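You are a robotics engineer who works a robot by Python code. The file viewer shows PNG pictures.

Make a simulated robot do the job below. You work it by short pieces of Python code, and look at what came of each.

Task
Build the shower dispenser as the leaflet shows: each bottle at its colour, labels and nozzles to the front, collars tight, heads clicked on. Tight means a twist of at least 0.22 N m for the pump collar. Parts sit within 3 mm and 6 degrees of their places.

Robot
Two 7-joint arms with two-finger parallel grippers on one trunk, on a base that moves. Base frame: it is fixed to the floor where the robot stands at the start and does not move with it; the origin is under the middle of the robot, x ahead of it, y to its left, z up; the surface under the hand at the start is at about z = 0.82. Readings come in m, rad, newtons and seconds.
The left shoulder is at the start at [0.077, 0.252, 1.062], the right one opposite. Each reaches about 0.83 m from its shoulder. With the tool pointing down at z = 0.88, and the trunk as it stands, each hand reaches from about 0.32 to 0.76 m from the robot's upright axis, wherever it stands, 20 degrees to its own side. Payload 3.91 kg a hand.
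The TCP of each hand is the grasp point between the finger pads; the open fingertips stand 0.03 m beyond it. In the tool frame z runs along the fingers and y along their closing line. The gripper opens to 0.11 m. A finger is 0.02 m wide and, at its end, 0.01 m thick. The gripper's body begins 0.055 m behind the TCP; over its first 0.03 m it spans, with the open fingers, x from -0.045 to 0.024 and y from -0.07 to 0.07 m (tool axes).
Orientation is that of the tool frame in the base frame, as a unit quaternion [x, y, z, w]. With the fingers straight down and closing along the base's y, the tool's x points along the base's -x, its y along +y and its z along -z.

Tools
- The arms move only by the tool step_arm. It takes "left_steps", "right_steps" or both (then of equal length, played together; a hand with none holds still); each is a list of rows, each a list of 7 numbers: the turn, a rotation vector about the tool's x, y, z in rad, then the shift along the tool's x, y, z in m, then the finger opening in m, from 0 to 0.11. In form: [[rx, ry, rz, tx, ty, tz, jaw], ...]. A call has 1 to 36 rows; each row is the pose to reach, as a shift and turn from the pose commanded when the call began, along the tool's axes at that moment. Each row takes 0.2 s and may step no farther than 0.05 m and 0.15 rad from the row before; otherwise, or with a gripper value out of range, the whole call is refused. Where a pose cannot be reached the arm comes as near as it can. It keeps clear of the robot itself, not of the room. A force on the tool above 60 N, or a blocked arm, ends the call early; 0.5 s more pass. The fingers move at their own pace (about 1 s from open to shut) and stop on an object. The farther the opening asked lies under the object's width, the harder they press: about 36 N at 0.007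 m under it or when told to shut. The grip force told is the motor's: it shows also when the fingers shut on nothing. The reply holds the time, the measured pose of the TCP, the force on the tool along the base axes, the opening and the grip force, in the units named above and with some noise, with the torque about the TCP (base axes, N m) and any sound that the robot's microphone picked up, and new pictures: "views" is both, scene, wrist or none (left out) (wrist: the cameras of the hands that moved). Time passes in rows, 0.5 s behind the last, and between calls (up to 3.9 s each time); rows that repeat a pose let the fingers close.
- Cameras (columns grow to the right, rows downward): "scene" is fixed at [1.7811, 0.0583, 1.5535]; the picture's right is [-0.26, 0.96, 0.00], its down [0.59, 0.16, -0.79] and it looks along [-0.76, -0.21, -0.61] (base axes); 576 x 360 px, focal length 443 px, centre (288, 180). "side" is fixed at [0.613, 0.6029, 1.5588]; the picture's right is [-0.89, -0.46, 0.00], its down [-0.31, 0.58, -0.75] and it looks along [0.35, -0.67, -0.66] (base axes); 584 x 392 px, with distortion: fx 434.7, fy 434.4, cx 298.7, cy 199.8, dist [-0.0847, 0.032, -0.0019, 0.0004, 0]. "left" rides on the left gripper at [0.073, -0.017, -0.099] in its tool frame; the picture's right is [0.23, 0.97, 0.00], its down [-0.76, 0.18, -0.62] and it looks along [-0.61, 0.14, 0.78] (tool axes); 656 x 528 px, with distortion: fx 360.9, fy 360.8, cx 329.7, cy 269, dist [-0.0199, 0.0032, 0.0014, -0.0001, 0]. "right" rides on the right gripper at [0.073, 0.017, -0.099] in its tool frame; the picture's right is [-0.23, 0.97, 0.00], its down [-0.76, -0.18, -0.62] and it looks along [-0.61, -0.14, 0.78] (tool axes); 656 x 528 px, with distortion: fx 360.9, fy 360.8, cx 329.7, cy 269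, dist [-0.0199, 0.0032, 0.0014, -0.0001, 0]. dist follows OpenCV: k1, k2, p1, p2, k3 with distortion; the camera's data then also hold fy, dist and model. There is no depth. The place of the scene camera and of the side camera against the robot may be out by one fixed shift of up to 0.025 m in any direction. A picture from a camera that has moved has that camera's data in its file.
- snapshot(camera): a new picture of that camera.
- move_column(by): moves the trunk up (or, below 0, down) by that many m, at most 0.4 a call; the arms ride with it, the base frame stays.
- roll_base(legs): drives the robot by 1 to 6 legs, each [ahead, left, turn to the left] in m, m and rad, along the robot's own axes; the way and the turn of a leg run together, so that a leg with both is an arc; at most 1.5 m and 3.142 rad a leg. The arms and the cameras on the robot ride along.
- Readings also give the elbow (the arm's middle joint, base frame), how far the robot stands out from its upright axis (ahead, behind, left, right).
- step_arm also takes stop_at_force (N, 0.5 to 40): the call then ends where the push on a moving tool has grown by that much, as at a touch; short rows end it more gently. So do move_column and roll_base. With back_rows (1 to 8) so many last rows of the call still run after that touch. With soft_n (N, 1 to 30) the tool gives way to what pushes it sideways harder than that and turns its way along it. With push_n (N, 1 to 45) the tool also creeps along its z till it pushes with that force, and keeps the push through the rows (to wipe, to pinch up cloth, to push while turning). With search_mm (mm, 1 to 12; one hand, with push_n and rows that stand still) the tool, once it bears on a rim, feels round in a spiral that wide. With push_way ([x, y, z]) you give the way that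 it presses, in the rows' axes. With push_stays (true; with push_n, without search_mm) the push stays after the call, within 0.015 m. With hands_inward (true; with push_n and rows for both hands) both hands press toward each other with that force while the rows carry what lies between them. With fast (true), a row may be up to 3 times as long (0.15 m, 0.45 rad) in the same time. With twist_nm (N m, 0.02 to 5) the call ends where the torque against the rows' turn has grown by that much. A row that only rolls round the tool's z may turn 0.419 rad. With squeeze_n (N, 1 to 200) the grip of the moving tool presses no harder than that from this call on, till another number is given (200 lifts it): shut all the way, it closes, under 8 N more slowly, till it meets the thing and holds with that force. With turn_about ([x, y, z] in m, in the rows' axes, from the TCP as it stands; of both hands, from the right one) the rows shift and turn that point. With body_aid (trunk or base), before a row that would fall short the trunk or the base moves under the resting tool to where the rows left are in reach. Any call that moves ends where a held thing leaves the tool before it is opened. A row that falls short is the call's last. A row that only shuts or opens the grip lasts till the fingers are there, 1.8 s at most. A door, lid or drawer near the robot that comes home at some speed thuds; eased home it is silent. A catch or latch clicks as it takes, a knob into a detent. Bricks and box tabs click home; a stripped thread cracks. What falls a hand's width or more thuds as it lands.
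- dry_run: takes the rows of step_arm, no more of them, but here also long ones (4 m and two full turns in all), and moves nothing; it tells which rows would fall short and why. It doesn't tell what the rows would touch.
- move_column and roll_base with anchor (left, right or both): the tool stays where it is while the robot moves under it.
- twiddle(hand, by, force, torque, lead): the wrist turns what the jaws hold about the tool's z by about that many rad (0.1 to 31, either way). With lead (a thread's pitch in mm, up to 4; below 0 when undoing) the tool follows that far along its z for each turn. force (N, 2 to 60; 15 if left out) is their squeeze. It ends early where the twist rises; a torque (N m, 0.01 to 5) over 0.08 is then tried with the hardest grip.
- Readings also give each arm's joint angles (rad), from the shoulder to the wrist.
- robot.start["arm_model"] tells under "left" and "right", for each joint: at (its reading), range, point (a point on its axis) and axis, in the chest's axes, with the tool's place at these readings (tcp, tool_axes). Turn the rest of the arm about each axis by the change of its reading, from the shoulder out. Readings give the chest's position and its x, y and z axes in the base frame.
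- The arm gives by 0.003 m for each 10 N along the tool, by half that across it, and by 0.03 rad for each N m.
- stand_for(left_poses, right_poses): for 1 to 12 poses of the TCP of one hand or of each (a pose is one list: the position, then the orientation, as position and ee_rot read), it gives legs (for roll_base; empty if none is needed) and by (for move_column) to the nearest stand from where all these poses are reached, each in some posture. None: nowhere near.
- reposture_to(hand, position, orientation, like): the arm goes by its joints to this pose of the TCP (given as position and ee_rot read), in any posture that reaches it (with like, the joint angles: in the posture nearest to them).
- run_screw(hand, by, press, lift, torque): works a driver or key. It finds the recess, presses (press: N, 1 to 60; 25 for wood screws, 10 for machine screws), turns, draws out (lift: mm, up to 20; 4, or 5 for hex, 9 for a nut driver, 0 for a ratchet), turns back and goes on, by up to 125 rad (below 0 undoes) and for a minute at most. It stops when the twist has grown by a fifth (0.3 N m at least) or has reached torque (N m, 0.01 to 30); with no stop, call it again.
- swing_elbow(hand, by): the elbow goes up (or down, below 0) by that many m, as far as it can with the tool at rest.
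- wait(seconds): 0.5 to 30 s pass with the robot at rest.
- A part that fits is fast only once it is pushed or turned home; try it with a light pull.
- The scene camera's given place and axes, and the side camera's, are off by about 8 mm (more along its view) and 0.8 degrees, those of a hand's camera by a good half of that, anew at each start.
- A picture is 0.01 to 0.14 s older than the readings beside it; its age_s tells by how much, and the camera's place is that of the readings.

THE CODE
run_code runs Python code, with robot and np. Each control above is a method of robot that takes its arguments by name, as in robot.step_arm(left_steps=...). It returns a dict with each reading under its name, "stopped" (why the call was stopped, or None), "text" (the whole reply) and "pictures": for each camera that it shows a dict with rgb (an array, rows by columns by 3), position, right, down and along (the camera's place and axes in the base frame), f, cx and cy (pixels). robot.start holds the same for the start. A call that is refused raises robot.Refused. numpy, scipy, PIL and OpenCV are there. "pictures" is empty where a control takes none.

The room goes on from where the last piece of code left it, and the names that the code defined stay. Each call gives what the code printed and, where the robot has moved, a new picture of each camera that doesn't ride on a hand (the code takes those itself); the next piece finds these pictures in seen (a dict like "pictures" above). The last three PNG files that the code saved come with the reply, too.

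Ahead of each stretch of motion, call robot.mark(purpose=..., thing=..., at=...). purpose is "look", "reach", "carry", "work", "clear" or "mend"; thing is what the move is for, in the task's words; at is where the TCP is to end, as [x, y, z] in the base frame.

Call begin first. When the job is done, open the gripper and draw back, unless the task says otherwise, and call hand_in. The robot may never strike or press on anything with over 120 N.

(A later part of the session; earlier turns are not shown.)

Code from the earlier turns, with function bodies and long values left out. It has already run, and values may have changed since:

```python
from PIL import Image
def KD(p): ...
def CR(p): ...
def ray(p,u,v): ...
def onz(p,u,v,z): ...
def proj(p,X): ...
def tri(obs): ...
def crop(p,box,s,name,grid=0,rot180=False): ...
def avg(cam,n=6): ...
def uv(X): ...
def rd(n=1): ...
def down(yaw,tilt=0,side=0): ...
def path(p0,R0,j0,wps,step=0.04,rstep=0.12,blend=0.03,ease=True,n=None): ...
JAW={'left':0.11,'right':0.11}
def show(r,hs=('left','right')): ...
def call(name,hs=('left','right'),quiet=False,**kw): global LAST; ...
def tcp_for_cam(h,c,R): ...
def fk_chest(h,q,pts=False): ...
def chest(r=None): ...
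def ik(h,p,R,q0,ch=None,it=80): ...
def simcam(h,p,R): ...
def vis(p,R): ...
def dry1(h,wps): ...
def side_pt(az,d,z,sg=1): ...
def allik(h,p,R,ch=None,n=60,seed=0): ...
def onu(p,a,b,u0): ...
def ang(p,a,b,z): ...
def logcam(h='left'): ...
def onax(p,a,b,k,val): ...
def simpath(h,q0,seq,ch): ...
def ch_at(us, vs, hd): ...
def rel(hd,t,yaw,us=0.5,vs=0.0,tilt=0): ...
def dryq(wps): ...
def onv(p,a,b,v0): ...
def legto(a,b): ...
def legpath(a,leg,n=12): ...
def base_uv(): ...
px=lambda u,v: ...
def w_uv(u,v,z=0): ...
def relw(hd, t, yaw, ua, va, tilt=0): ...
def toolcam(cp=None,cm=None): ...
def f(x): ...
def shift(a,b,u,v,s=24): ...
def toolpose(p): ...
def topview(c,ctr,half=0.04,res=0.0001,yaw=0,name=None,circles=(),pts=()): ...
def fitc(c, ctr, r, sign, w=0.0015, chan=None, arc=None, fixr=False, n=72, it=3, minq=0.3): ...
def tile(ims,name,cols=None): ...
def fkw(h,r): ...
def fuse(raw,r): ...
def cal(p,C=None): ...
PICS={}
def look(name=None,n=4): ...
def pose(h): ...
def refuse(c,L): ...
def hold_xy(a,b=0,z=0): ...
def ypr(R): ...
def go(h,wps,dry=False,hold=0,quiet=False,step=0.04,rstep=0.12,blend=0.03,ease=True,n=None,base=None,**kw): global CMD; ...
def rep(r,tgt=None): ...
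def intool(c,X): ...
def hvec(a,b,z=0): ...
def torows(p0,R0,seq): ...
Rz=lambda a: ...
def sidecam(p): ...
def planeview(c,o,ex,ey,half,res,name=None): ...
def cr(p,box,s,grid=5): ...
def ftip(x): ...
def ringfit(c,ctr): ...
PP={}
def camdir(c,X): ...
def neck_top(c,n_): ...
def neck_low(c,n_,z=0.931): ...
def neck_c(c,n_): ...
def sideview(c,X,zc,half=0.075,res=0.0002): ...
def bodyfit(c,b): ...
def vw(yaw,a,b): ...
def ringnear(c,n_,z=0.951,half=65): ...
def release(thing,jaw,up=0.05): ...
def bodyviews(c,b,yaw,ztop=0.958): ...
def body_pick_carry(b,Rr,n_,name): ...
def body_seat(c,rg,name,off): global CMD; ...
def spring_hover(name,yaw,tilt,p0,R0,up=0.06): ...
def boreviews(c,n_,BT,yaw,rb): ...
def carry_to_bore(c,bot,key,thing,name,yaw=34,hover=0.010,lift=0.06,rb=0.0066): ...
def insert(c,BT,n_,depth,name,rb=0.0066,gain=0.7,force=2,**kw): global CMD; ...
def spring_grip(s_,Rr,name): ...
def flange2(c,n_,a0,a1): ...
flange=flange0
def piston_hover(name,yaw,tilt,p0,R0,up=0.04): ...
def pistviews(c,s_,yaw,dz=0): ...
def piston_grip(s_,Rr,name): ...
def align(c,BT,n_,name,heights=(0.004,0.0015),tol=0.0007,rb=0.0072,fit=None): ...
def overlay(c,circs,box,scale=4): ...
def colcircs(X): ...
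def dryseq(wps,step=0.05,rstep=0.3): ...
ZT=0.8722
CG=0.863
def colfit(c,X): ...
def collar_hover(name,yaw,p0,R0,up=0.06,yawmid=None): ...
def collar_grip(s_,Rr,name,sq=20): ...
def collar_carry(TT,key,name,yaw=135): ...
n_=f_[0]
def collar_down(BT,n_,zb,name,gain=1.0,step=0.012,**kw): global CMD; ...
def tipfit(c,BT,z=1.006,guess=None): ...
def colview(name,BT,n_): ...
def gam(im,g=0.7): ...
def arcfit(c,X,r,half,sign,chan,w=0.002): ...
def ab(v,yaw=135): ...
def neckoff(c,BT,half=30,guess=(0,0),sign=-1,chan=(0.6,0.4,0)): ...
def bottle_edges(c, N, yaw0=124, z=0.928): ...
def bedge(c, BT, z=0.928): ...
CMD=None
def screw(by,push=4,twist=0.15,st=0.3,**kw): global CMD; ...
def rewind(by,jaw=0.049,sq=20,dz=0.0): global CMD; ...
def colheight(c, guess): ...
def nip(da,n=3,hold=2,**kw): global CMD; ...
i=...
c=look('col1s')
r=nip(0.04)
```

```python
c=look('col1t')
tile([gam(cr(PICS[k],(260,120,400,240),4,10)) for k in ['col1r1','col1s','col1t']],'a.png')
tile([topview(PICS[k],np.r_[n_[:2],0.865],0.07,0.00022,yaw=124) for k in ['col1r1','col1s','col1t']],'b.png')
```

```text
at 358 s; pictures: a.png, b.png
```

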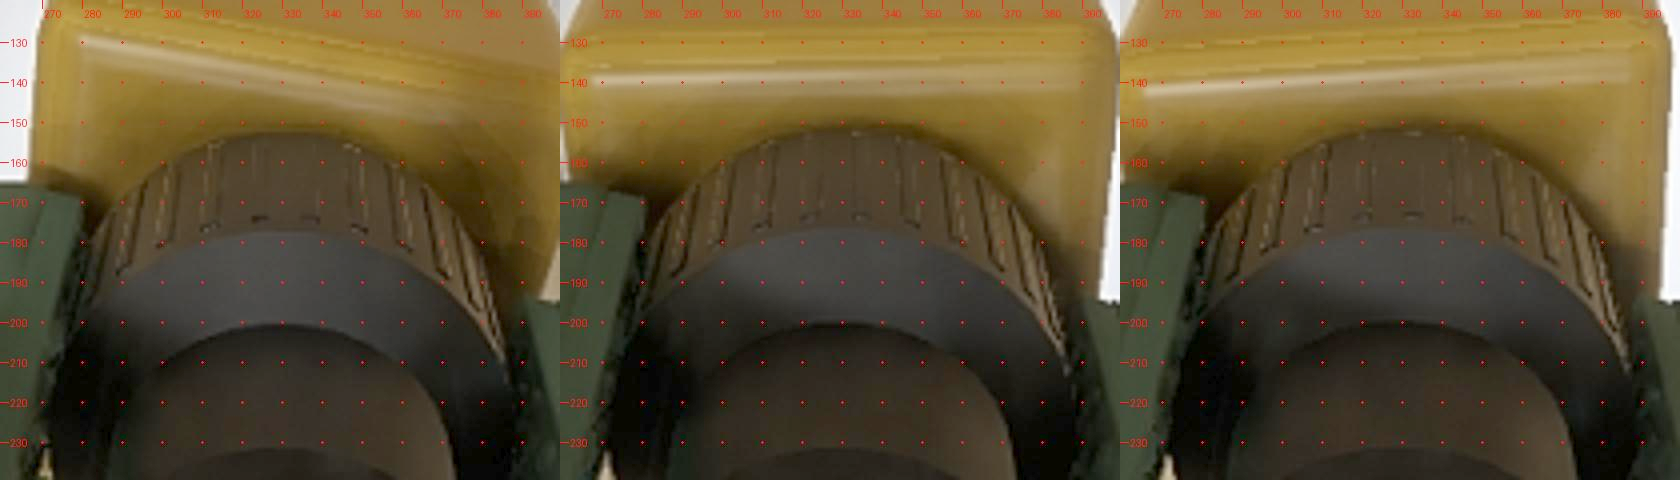

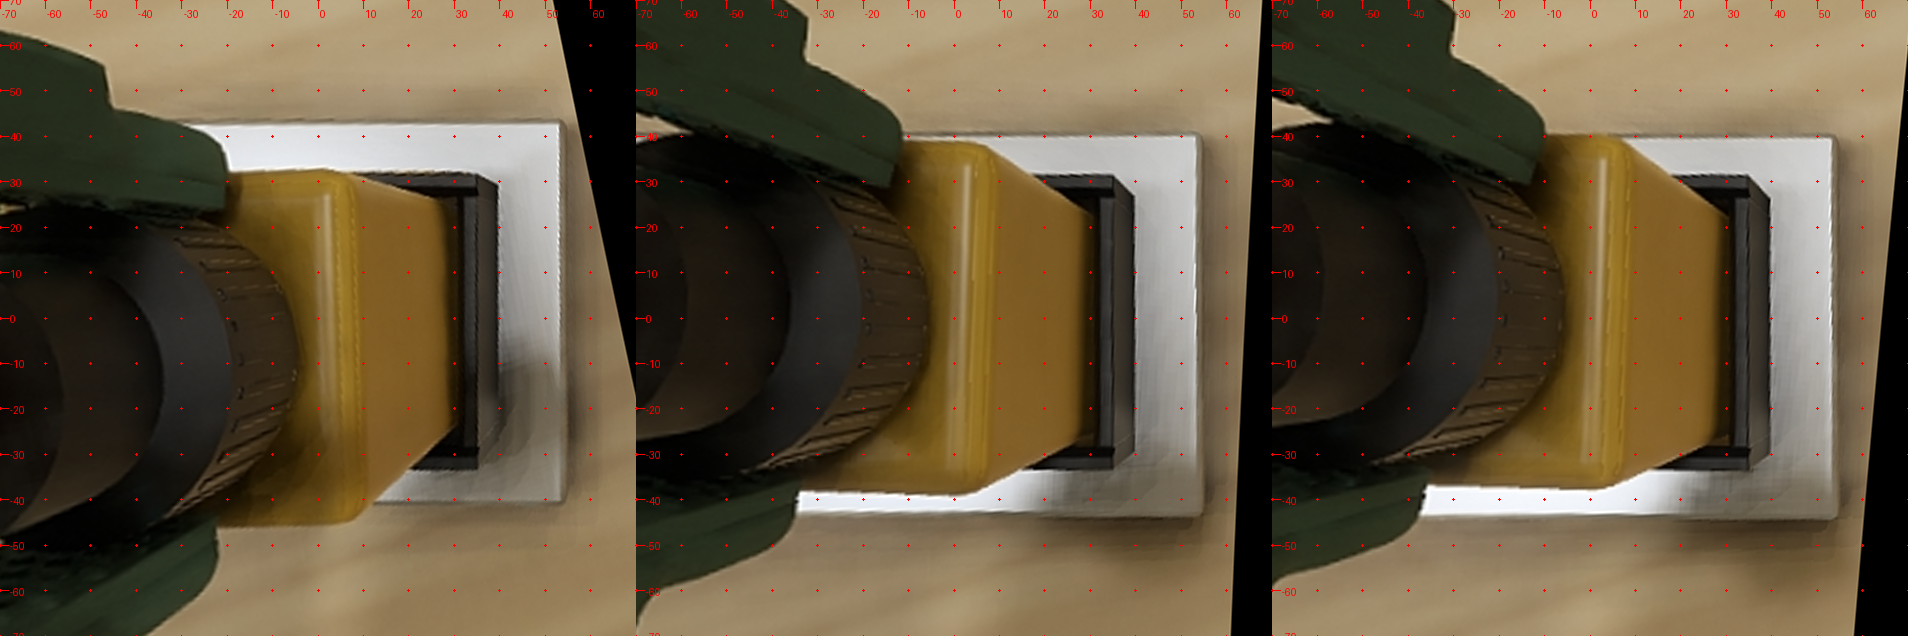

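```python
r=nip(0.05,n=4,squeeze_n=35);print(r['left_gripper_force'])
if r['left_wrist_torque'][2]<0.32: r=nip(0.04);print(r['left_gripper_force'])
c=look('col1u')
tile([gam(cr(PICS[k],(260,120,400,240),4,10)) for k in ['col1t','col1u']]+[topview(c,np.r_[n_[:2],0.865],0.07,0.00029,yaw=124)],'a.png')
```

```text
t 359.0 None yaw -77.11 d 2.71 T [-0.02, -0.01, 0.26] F [0.4, -0.2, -0.3] w 0.0392 {}
33.9
t 360.1 None yaw -79.38 d 2.27 T [-0.02, 0.0, 0.18] F [0.7, 0.2, -0.6] w 0.0391 {}
33.1
at 360 s; pictures: scene, side, a.png
```

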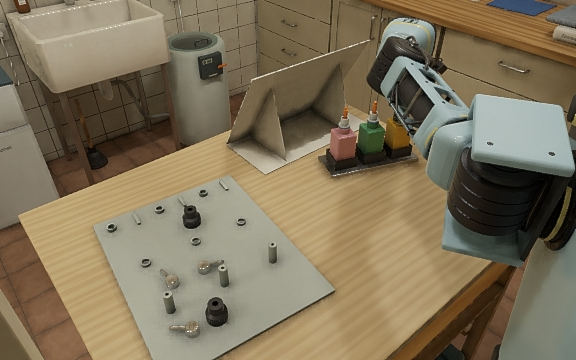

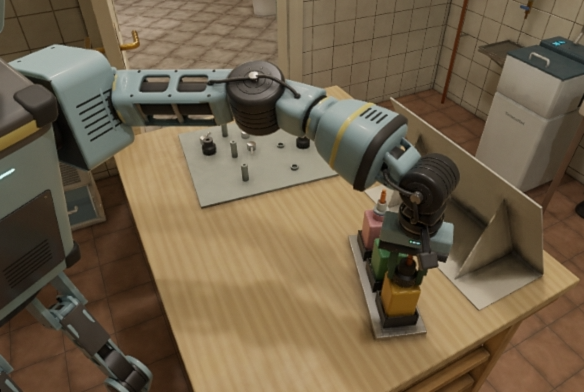

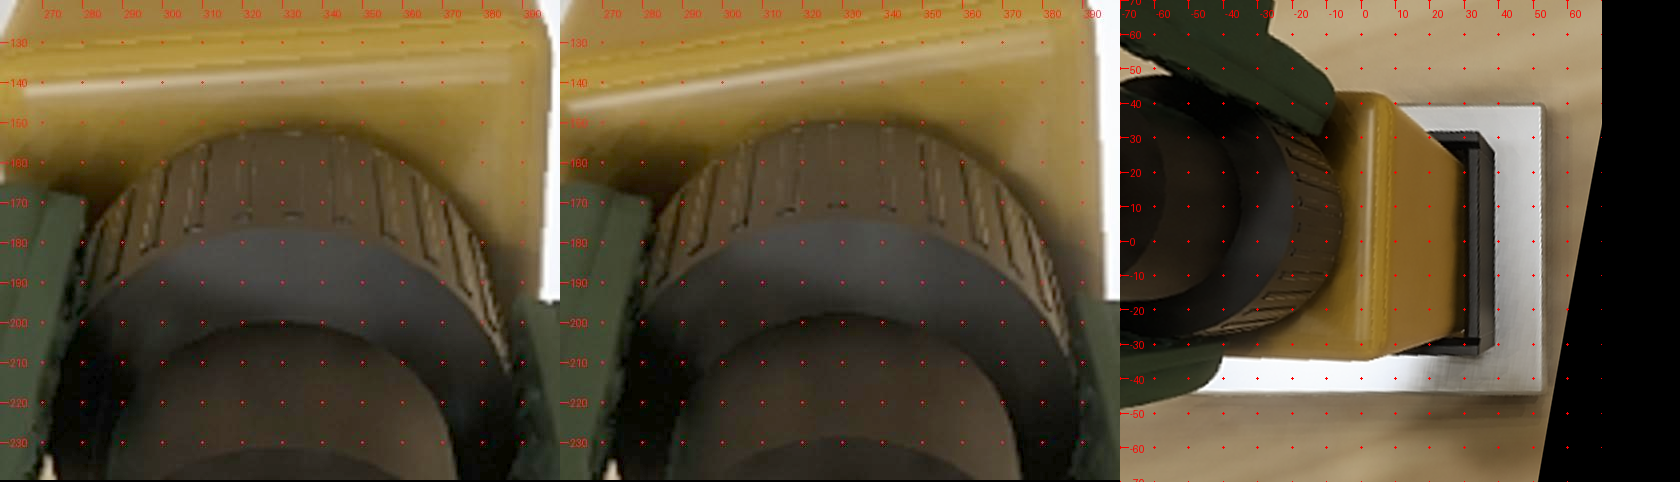

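```python
for i in range(6):
    r=nip(0.035,twist_nm=0.2)
    if r['left_wrist_torque'][2]>0.32 or r['stopped']: break
c=look('col1v')
tile([gam(cr(PICS[k],(260,120,400,240),4,10)) for k in ['col1u','col1v']]+[topview(c,np.r_[n_[:2],0.865],0.07,0.00029,yaw=124)],'a.png')
```

```text
t 361.6 None yaw -81.47 d 2.09 T [-0.04, -0.01, 0.26] F [0.3, -0.2, -0.9] w 0.0384 {}
t 362.6 stopped in row 3 (left hand): the torque grew by the amount asked; the commanded pose is now the measured one yaw -82.06 d 0.59 T [-0.04, -0.01, -0.01] F [0.4, 0.2, 0.3] w 0.0384 {}
at 363 s; pictures: scene, side, a.png
```

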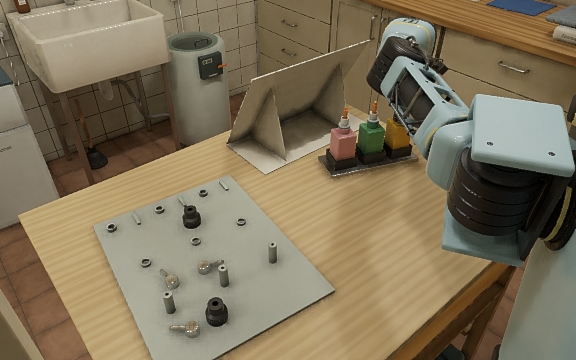

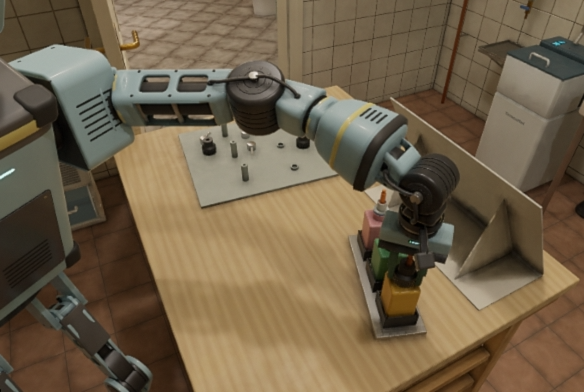

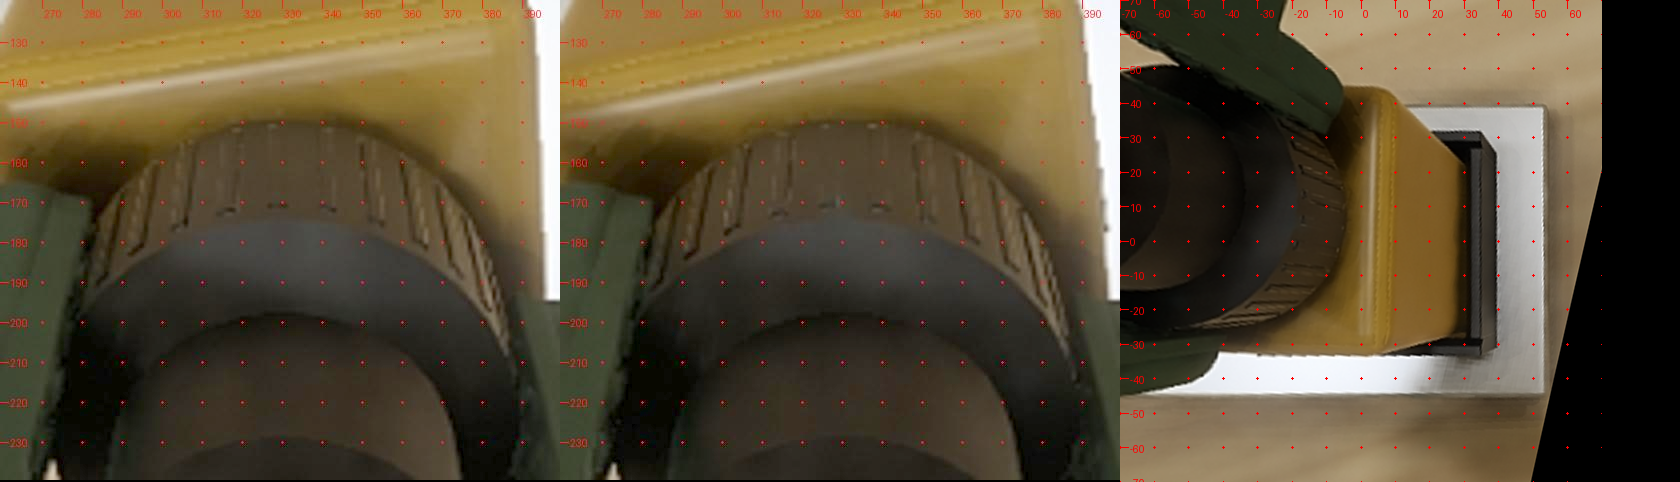

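```python
rep(r)
def collar_hover(name,yaw,p0,R0,up=0.09,y0=None):
    s_=PP[name].copy();s_[2]=ZT;Rr=down(yaw,0);g=np.r_[s_[:2],CG]
    y0=ypr(R0)[0] if y0 is None else y0
    w=[(p0+[0,0,up],R0,0.06),(w_uv(0.5,0.40,1.06),down(y0+(yaw-y0)*0.55,0),0.06),(g+[0,0,0.10],Rr,0.06),(g+[0,0,0.045],Rr,None)]
    if not go('left',w+[(g-[0,0,0.003],None,None)],dry=True,rstep=0.14): return
    robot.mark(purpose='reach',thing='pump collar',at=list(g))
    go('left',w,blend=0.025,rstep=0.14,step=0.045)
    c=look(name+'a');s_=colfit(c,s_)
    tile([Image.fromarray(c['rgb']),topview(c,s_,0.025,0.0001,yaw=yaw,circles=[(s_,0.006),(s_,0.0145)])],'a.png')
    return c,s_,Rr
p0,R0=release('pump collar',0.056,0.09)
cg=look('col1w');Image.fromarray(cg['rgb']).save('b.png')
res=collar_hover('col2',135,p0,R0)
if res: c,s_,Rr=res
```

```text
t 362.6 stop: stopped in row 3 (left hand): the torque grew by the amount asked; the commanded pose is now the measured one | pose [0.6517 0.07   0.9686] [-82.06  -0.23   0.17] F [0.4, 0.2, 0.3] T [-0.04, -0.01, -0.01] w 0.0384 g 32.1 q [-1.115, 2.56, 1.143, 0.749, -1.239, 1.382, -1.255] elb [0.96 0.05 1.21]
   + left joints allow a turn about the tool's z of [1.745, -4.189]
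   + stopped in row 3 (left hand) the torque grew by the amount asked; the commanded pose is now the measured one
t 369.9 stop: None | pose [ 1.3069 -0.2111  0.9079] [135.14   0.12  -0.16] F [0.0, 0.1, 1.0] T [0.01, 0.02, 0.0] w 0.0594 g 0.0 q [-0.787, 0.401, 1.389, 1.937, -1.946, 1.709, 1.625] elb [1.51 0.01 1.07]
   err mm [ 1.2  1.9 -0.1] deg [ 0.03 -0.2   0.14] | fk-cmd [1.4 1.8 0.1] [ 0.02 -0.25  0.14] | read-fk [-1.1 -0.4 -0.1] [0.04 0.1  0.05] chest [1.2928, 0.4372, 1.2026]
   + left joints allow a turn about the tool's z of [4.712, -1.396]
hole [ 1.3067 -0.2117  0.8722] 5.94 0.029 boss [ 1.3067 -0.2117  0.8722] 14.47 0.035
at 370 s; pictures: scene, side, b.png, a.png
```

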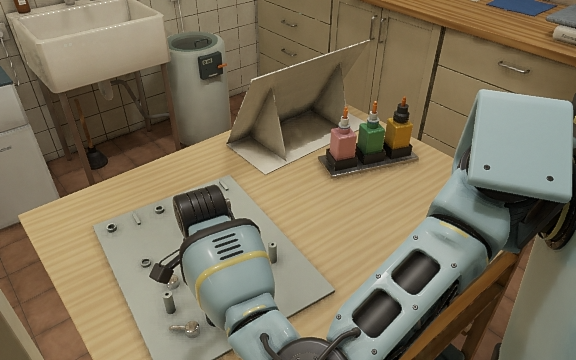

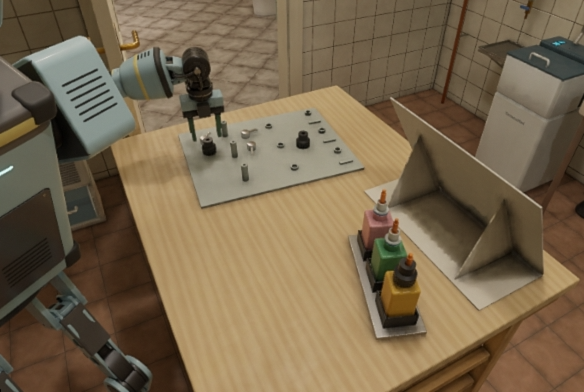

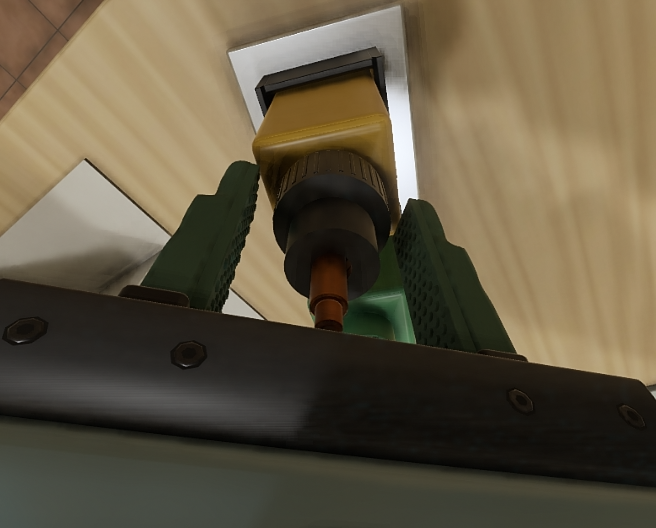

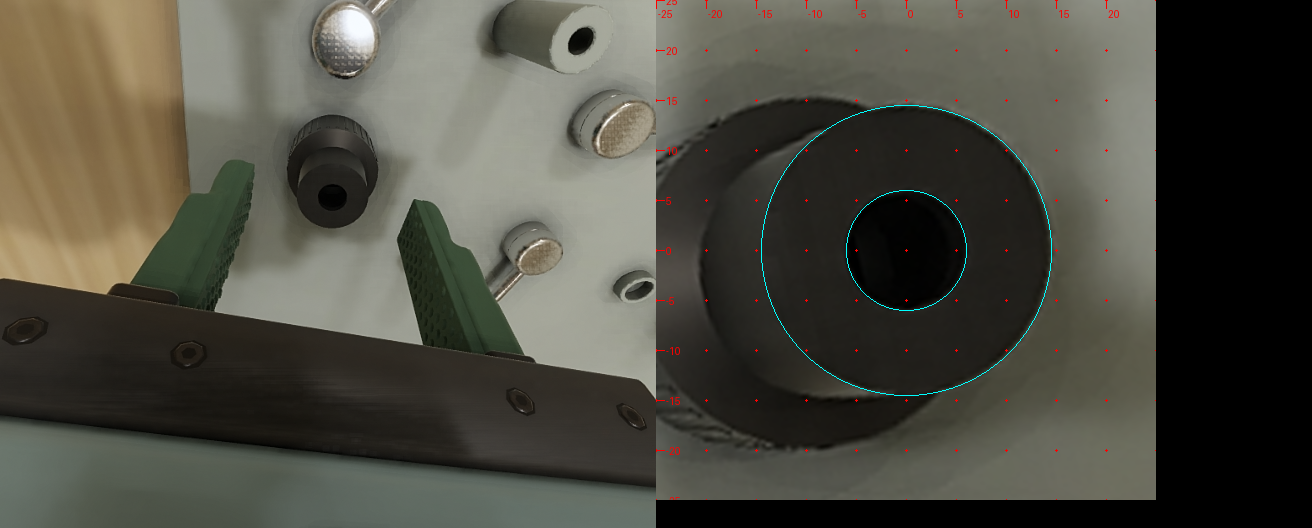

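```python
c,s3,TT=collar_grip(s_,Rr,'col2')
res=collar_carry(TT,'g','col2')
if res:
    c,BT,n_=res
    f_=flange(c,n_,-70,30);bt=c['tcp']+c['R'].apply(BT);print(f_,(bt-f_[0])*1000)
    N=np.r_[f_[0][:2],0.931]
    nb,e2=arcfit(c,N,0.015,55,-1,(0.3,0.6,0.1),w=0.002);rg,e3=arcfit(c,N+[0,0,0.017],0.015,55,-1,(-0.5,-0.5,1),w=0.002);fl,e4=arcfit(c,N+[0,0,0.020],0.0154,55,-1,(1,0,0),w=0.002)
    print('neck',ab(nb-N),round(e2,2),'ring',ab(rg-N),round(e3,2),'flange',ab(fl-N),round(e4,2))
    tile([cr(c,(230,60,430,300),3,20),topview(c,f_[0]-[0,0,0.0205],0.024,0.00008,yaw=135,circles=[(f_[0],0.0152),(f_[0],0.0103)])],'a.png')
```

```text
hole [ 1.3066 -0.2119  0.8722] 5.95 0.03 boss [ 1.3066 -0.2119  0.8722] 14.48 0.036
in tool [-0.3317  0.4452  0.2195]
t 373.4 stop: None | pose [ 1.306  -0.2125  0.8633] [134.68   0.1   -0.08] F [0.0, 0.5, 0.9] T [0.0, -0.02, -0.04] w 0.0401 g 17.5 q [-0.742, 0.389, 1.283, 1.88, -2.018, 1.62, 1.59] elb [1.51 0.02 1.05]
   err mm [ 0.5 -0.9  0.4] deg [ 0.01 -0.03 -0.44] | fk-cmd [1.  0.8 0.1] [-0.12  0.02 -0.06] | read-fk [-0.5  0.2 -1. ] [-0.03  0.04  0.08] chest [1.2928, 0.4371, 1.2026]
   + left_mean force [-0.01, -0.04, -0.15]
   + left joints allow a turn about the tool's z of [4.712, -1.571]
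hole [ 1.3057 -0.212   0.8722] 5.97 0.027 boss [ 1.3057 -0.212   0.8722] 14.5 0.037
top in tool [-0.5735 -0.1673 -8.9159]
t 378.1 stop: None | pose [ 0.6991 -0.0023  1.0459] [135.24  -0.4   -0.02] F [0.9, 0.4, -0.3] T [-0.02, -0.04, 0.0] w 0.04 g 21.2 q [-0.93, 2.304, 1.159, 0.997, -1.3, 1.501, 2.532] elb [ 1.01 -0.03  1.25]
   err mm [-0.  -0.2  0.6] deg [0.3  0.26 0.24] | fk-cmd [-0.3  1.5  0.1] [0.24 0.33 0.25] | read-fk [ 1.3 -1.   0.3] [-0.12 -0.03 -0.08] chest [1.2897, 0.4376, 1.1985]
   + left joints allow a turn about the tool's z of [5.411, -0.524]
(array([ 0.6996, -0.0012,  0.973 ]), 0.08045521144364916) [-0.9423 -0.4346 38.63  ]
neck [-0.19 -0.81] 0.06 ring [-1.11 -0.3 ] 0.14 flange [-0.11 -0.14] 0.06
at 378 s; pictures: scene, side, a.png
```

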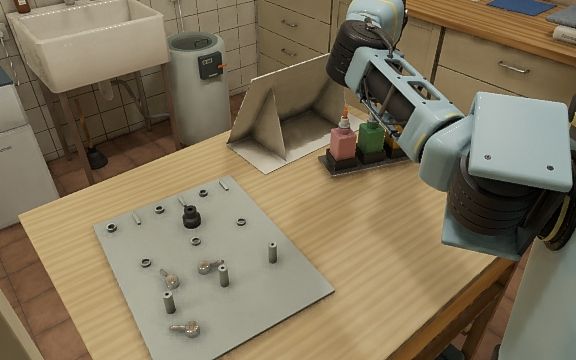

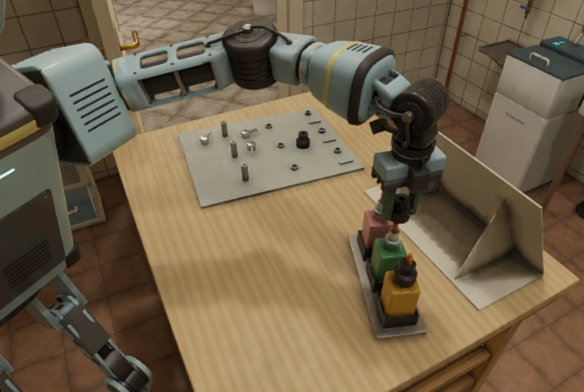

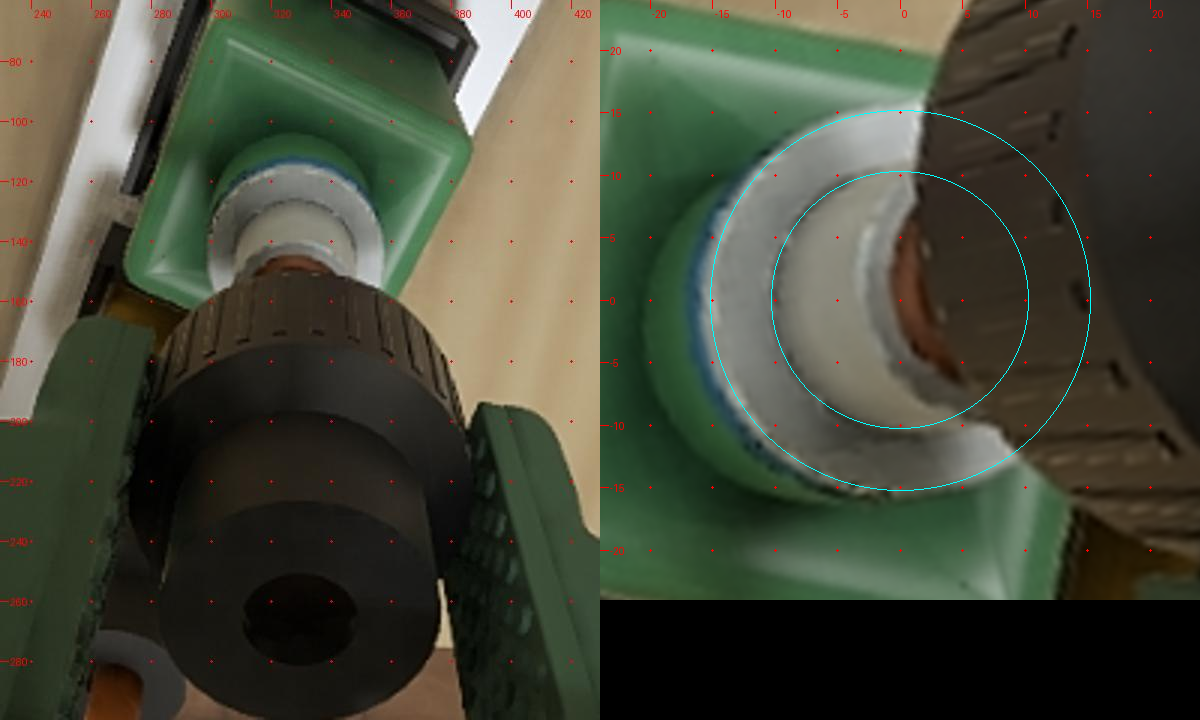

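```python
n_=f_[0]+vw(135,-0.45,-0.45)
def tipview(c,BT,chan=(0.3,0.6,0.1)):
    tp=c['tcp']+c['R'].apply(BT-[0,0,0.0432]);X=np.r_[tp[:2],1.006];yaw=ypr(c['R'])[0]
    d=neckoff(c,BT,half=42,chan=chan)
    tile([gam(cr(c,(270,110,400,190),5,10)),topview(c,X,0.010,0.00004,yaw=yaw,circles=[(X,0.0026)])],'a.png');return d
c=collar_down(BT,n_,0.9600,'col2d')
d=tipview(c,BT)
```

```text
t 379.8 stop: None | pose [ 0.6987 -0.0031  0.9936] [135.25  -0.19  -0.13] F [-1.0, -0.5, -0.6] T [-0.02, 0.0, 0.0] w 0.04 g 21.6 q [-0.965, 2.321, 1.025, 1.004, -1.223, 1.361, 2.52] elb [ 1.   -0.02  1.24]
   err mm [-1.9 -1.2 -0.7] deg [-0.07 -0.22  0.01] | fk-cmd [-1.9  1.1 -0.5] [0.19 0.12 0.23] | read-fk [ 1.1 -1.   0.3] [-0.16 -0.02 -0.02] chest [1.2899, 0.4377, 1.1989]
   + left joints allow a turn about the tool's z of [5.411, -0.524]
bottom [ 0.6984 -0.0024  0.9593] off mm [-1.8116 -1.2397]
z 0.9593 rim-model [-0.36 -0.01] 0.06 neck-rim [ 0.88 -2.25] 0.06 neck abs [ 0.93 -0.11]
at 380 s; pictures: scene, side, a.png
```

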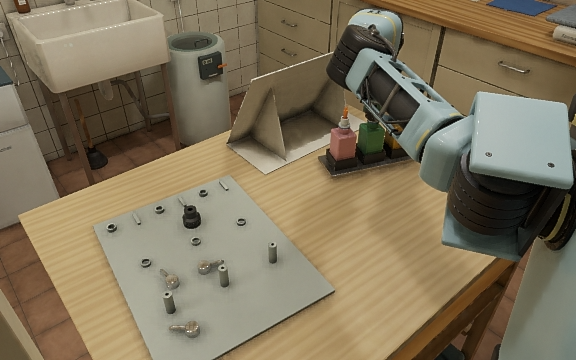

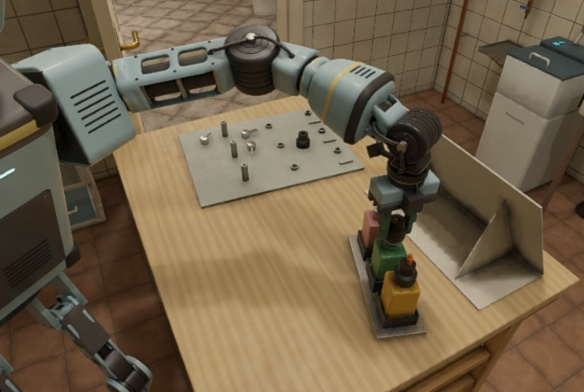

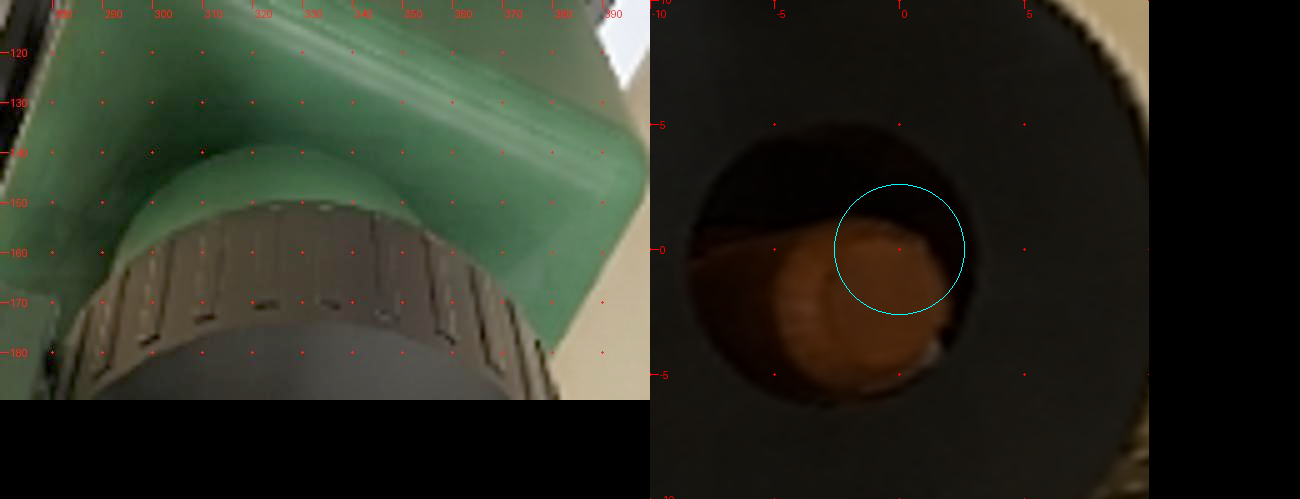

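```python
p0,R0=pose('left')
r=go('left',[(p0+vw(135,0.2,-2.1),None,None)],n=2,quiet=True)
c=look('col2e');d=tipview(c,BT)
```

```text
z 0.9597 rim-model [-0.35  0.26] 0.12 neck-rim [1.45 1.06] 0.04 neck abs [ 0.81 -1.13]
at 380 s; pictures: scene, side, a.png
```

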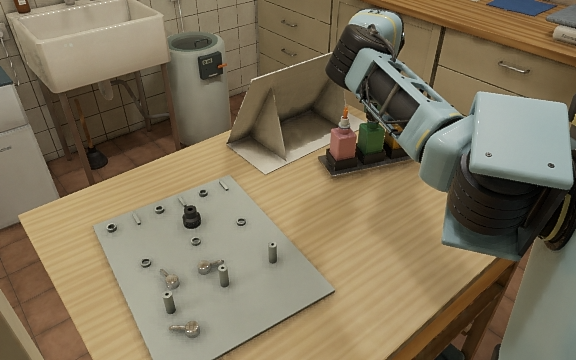

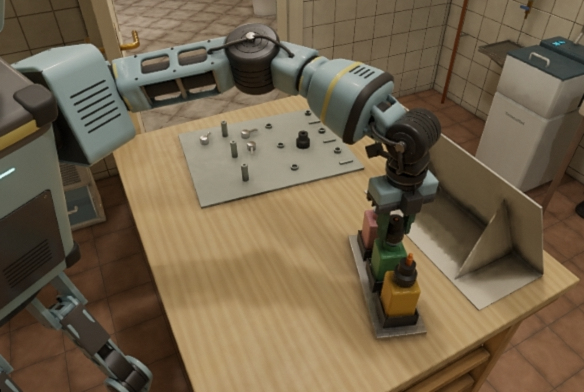

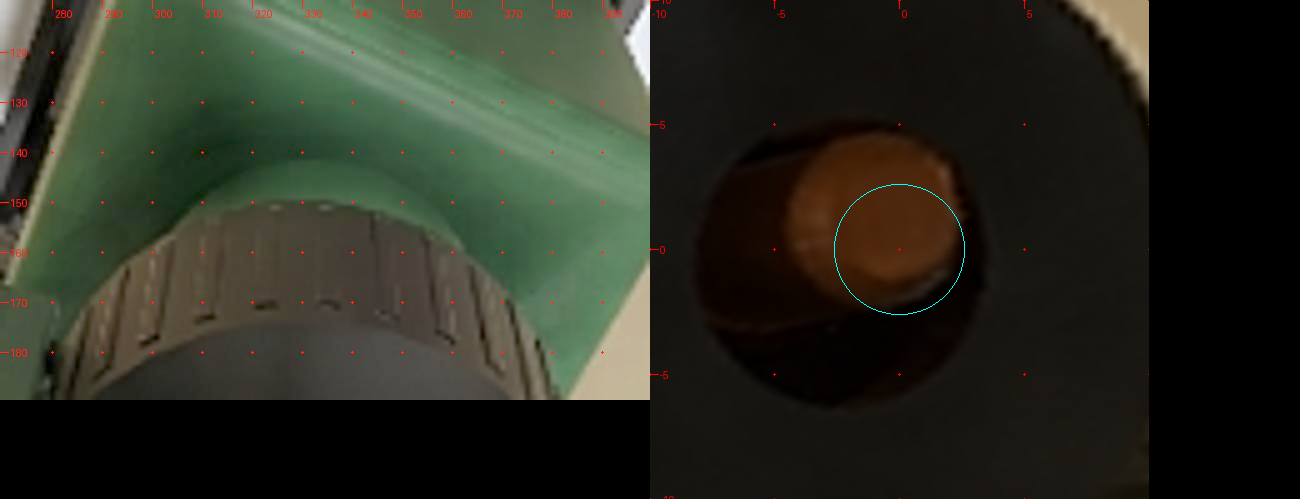

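```python
p0,R0=pose('left')
r=go('left',[(p0+vw(135,0.6,0.8)+[0,0,-0.001],None,None)],n=3,quiet=True)
c=look('col2f');d=tipview(c,BT)
```

```text
z 0.9578 rim-model [-0.35  0.1 ] 0.09 neck-rim [ 1.06 -0.18] 0.05 neck abs [ 0.98 -0.37]
at 381 s; pictures: scene, side, a.png
```

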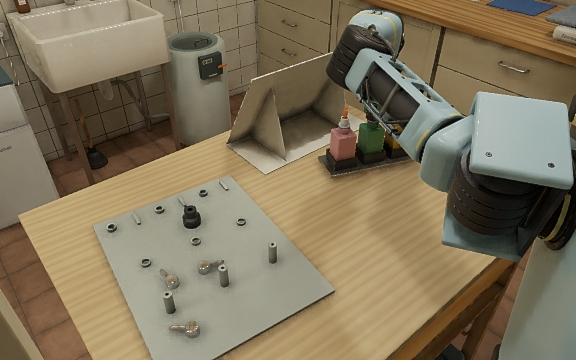

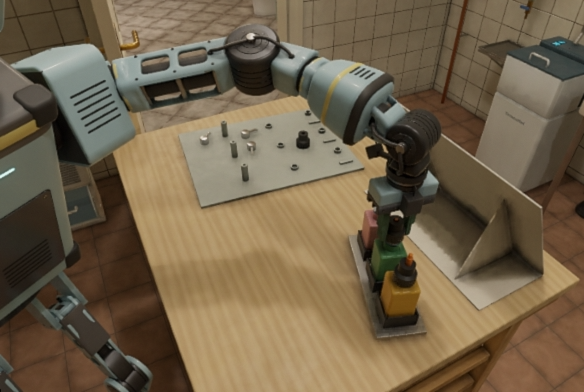

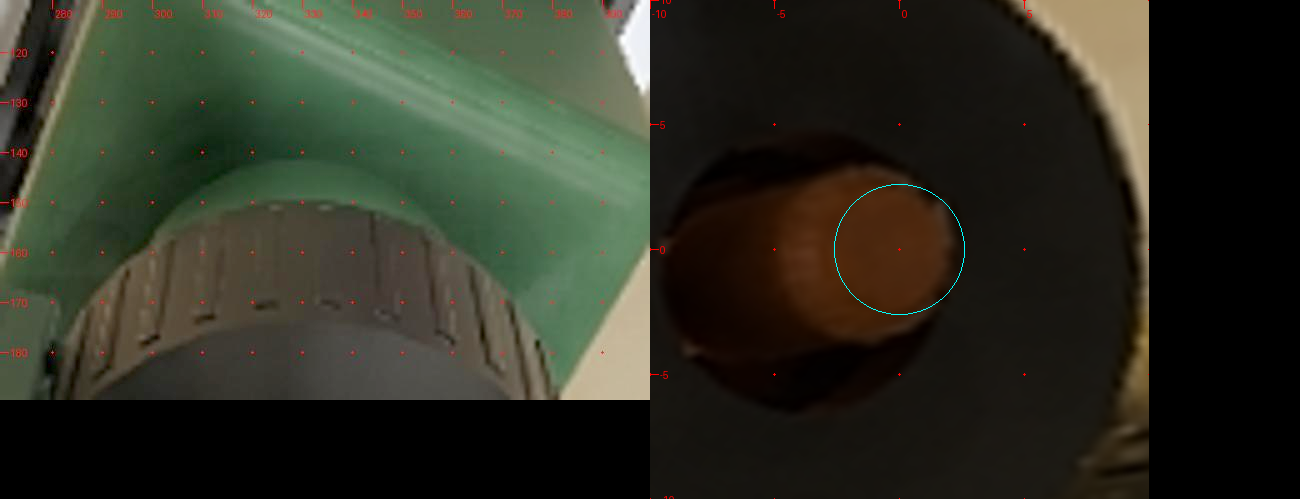

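```python
p0,R0=pose('left');d=vw(135,0.4,0)
r=go('left',[(p0+[0,0,-0.003],None,None),(p0+d+[0,0,-0.006],None,None),(p0+d+[0,0,-0.020],None,None)],step=0.003,blend=0.001,stop_at_force=4,soft_n=2);CMD=None
c=colview('col2g',BT,n_)
try: d=neckoff(c,BT,chan=(0.3,0.6,0.1))
except Exception as ex: print(ex)
```

```text
t 382.5 stop: stopped in row 4 (left hand): the force on the tool changed by as much as was asked; the commanded pose now lies on the row's line, as far along as the tool got | pose [ 0.6998 -0.0018  0.9897] [135.3   -0.16  -0.1 ] F [0.3, 0.0, 1.1] T [0.01, 0.0, 0.02] w 0.04 g 20.7 q [-0.965, 2.318, 1.016, 1.016, -1.222, 1.351, 2.527] elb [ 1.   -0.02  1.24]
   err mm [-0.4 -0.6 17.6] deg [-0.04  0.03 -0.  ] | fk-cmd [-0.8  0.  16.5] [0.12 0.04 0.27] | read-fk [ 0.7 -0.2  0.1] [-0.09  0.06  0.05] chest [1.2895, 0.4377, 1.1989]
   + left joints allow a turn about the tool's z of [5.411, -0.524]
   + stopped in row 4 (left hand) the force on the tool changed by as much as was asked; the commanded pose now lies on the row's line, as far along as the tool got
bottom [ 0.6995 -0.0012  0.9555] off mm [-0.6987  0.0286]
z 0.9555 rim-model [-0.34  0.14] 0.15 neck-rim [ 1.01 -0.74] 0.04 neck abs [ 1.18 -0.12]
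at 383 s; pictures: scene, side, a.png
```

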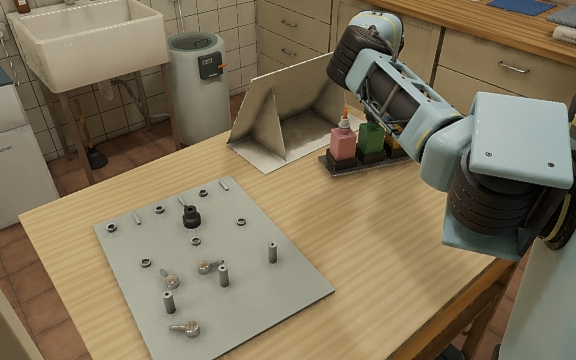

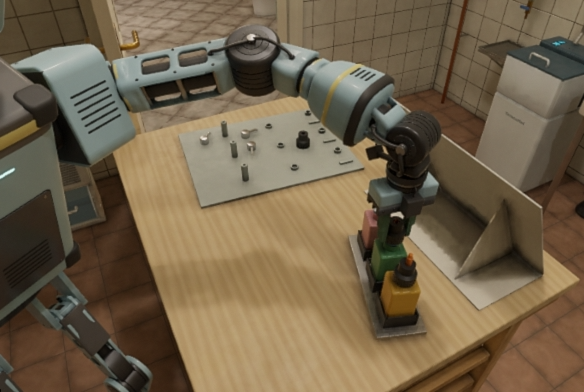

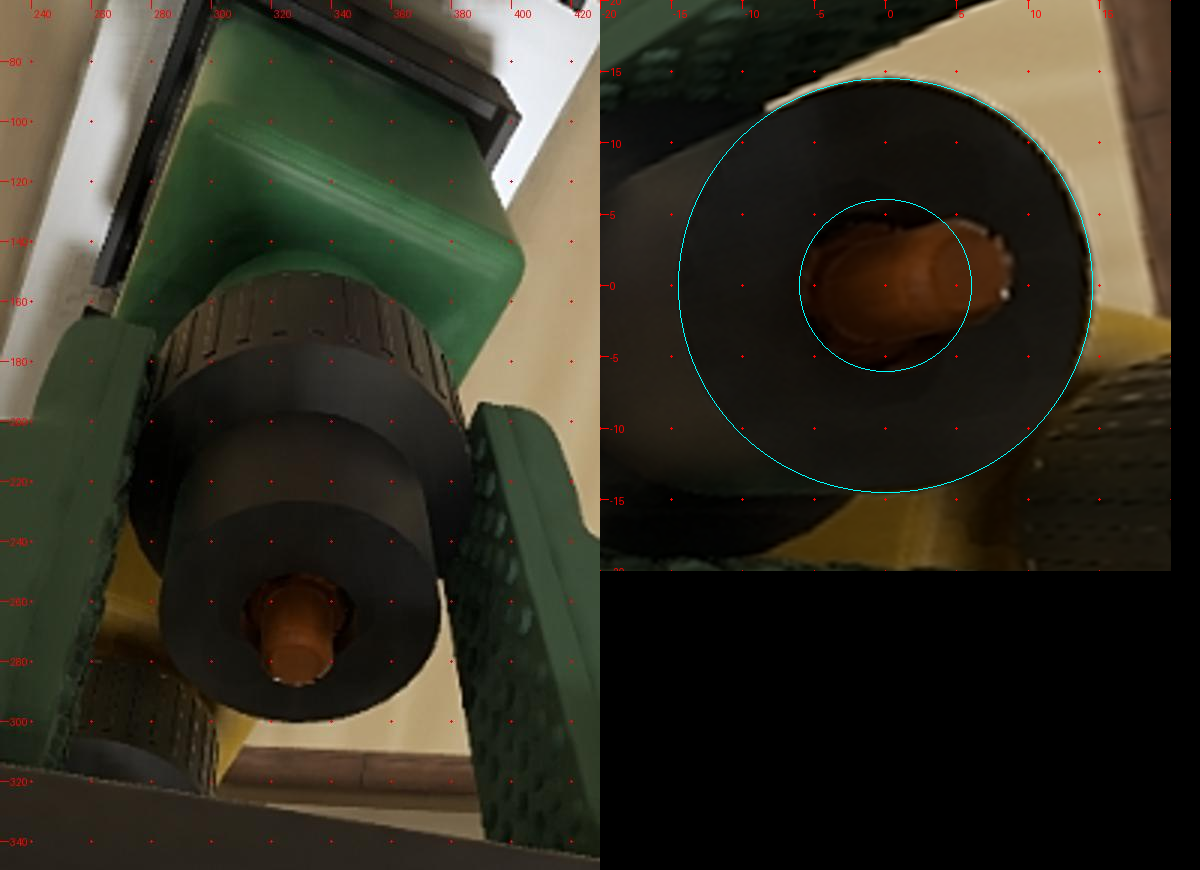

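```python
p0,R0=pose('left')
r=go('left',[(p0+[0,0,0.001],None,None),(p0+vw(135,0.7,-0.3)+[0,0,0.001],None,None)],n=3,quiet=True)
c=look('col2h');d=tipview(c,BT)
```

```text
z 0.9570 rim-model [-0.39  0.1 ] 0.06 neck-rim [-0.65 -0.64] 0.05 neck abs [ 0.77 -0.52]
at 383 s; pictures: scene, side, a.png
```

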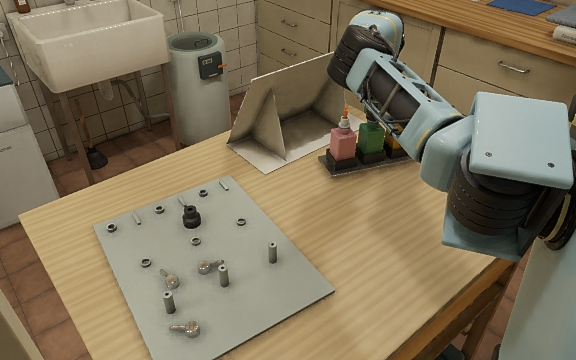

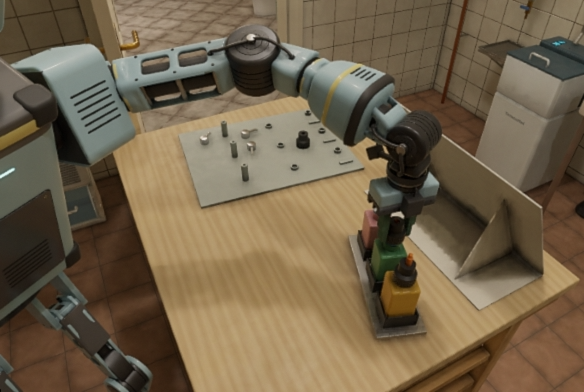

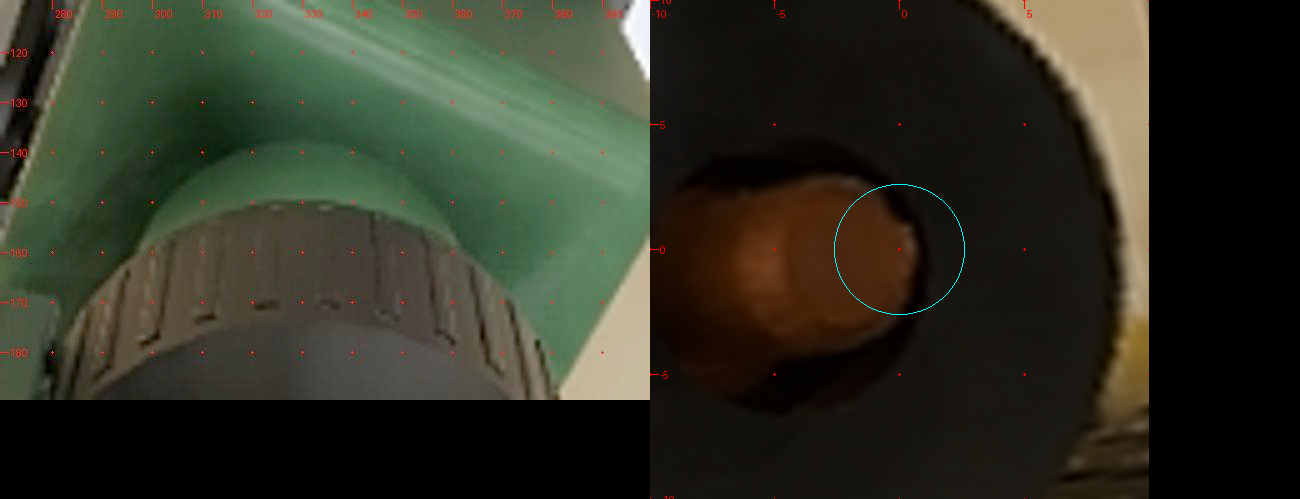

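```python
p0,R0=pose('left');d=vw(135,-0.35,-0.1)
r=go('left',[(p0+d+[0,0,-0.001],None,None),(p0+d+[0,0,-0.019],None,None)],step=0.003,blend=0.0005,stop_at_force=4,soft_n=2);CMD=None
c=colview('col2i',BT,n_)
try: d=neckoff(c,BT,chan=(0.3,0.6,0.1))
except Exception as ex: print(ex)
```

```text
t 384.4 stop: stopped in row 3 (left hand): the force on the tool changed by as much as was asked; the commanded pose now lies on the row's line, as far along as the tool got | pose [ 0.6992 -0.0008  0.9894] [135.25  -0.15  -0.21] F [-0.6, 0.7, -0.1] T [-0.01, 0.0, 0.0] w 0.04 g 21.0 q [-0.963, 2.323, 1.009, 1.012, -1.216, 1.347, 2.525] elb [ 1.   -0.02  1.23]
   err mm [-0.3 -0.1 17.1] deg [ 0.03 -0.03  0.04] | fk-cmd [-2.1  0.  17.5] [ 0.06  0.04 -0.04] | read-fk [1.9 0.4 0.6] [ 0.08 -0.21 -0.07] chest [1.2893, 0.4374, 1.1988]
   + left joints allow a turn about the tool's z of [5.585, -0.524]
   + stopped in row 3 (left hand) the force on the tool changed by as much as was asked; the commanded pose now lies on the row's line, as far along as the tool got
bottom [ 0.699  -0.0001  0.9551] off mm [-1.2362  1.0425]
z 0.9551 rim-model [-0.38  0.11] 0.07 neck-rim [-0.26 -0.87] 0.04 neck abs [ 0.97 -0.63]
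at 384 s; pictures: scene, side, a.png
```

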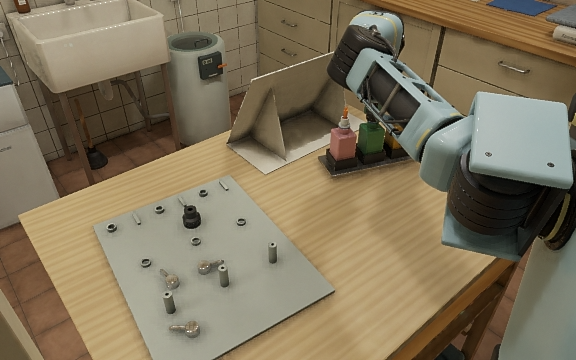

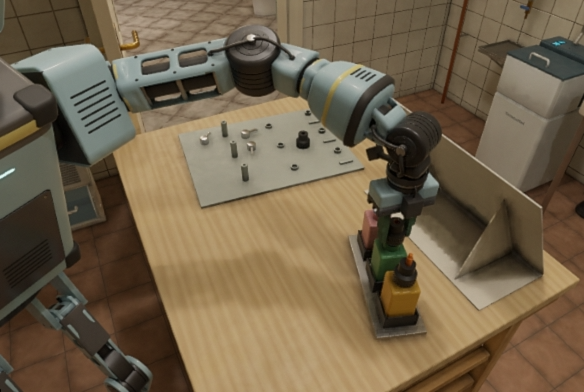

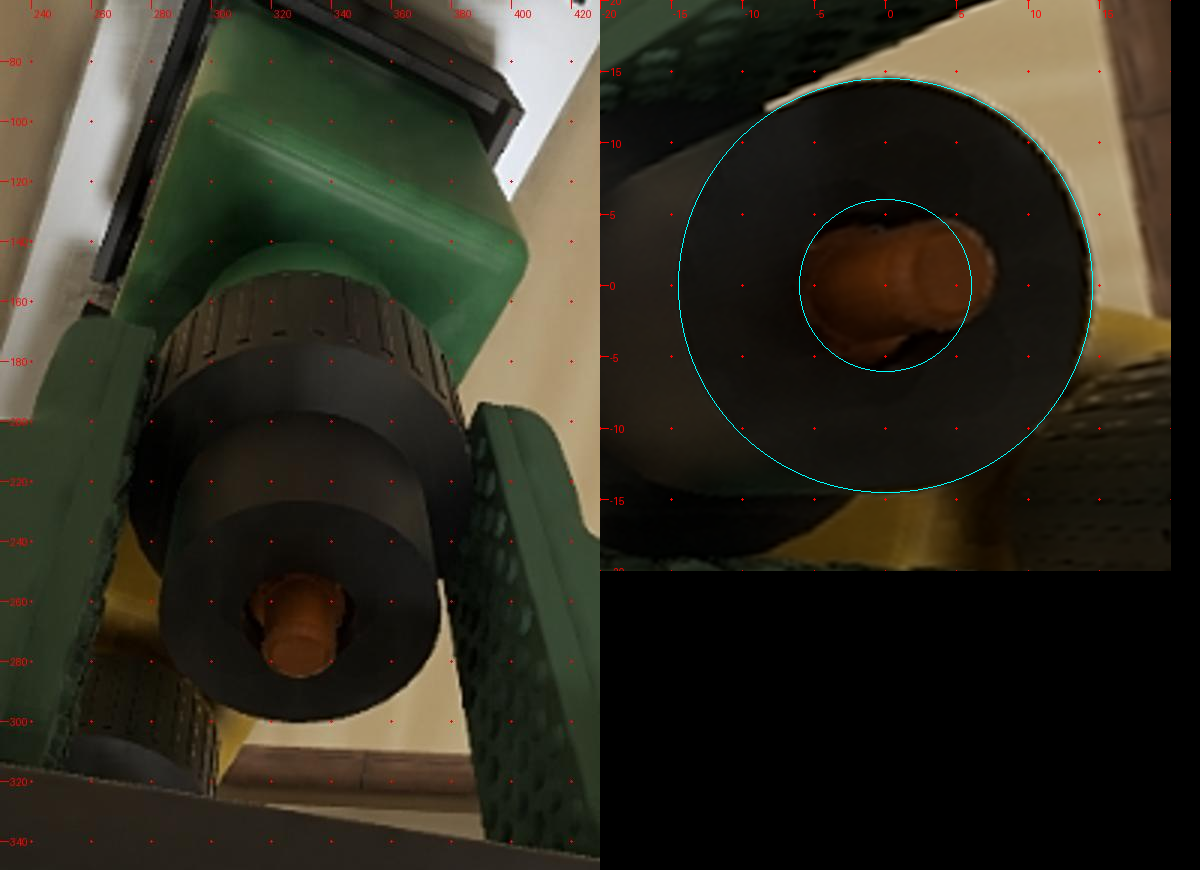

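```python
p0,R0=pose('left')
r=go('left',[(p0+vw(135,-0.5,-0.65),None,None)],n=2,quiet=True)
c=look('col2j');d=tipview(c,BT)
```

```text
z 0.9549 rim-model [-0.37  0.1 ] 0.08 neck-rim [0.11 0.39] 0.07 neck abs [ 0.41 -0.31]
at 385 s; pictures: scene, side, a.png
```

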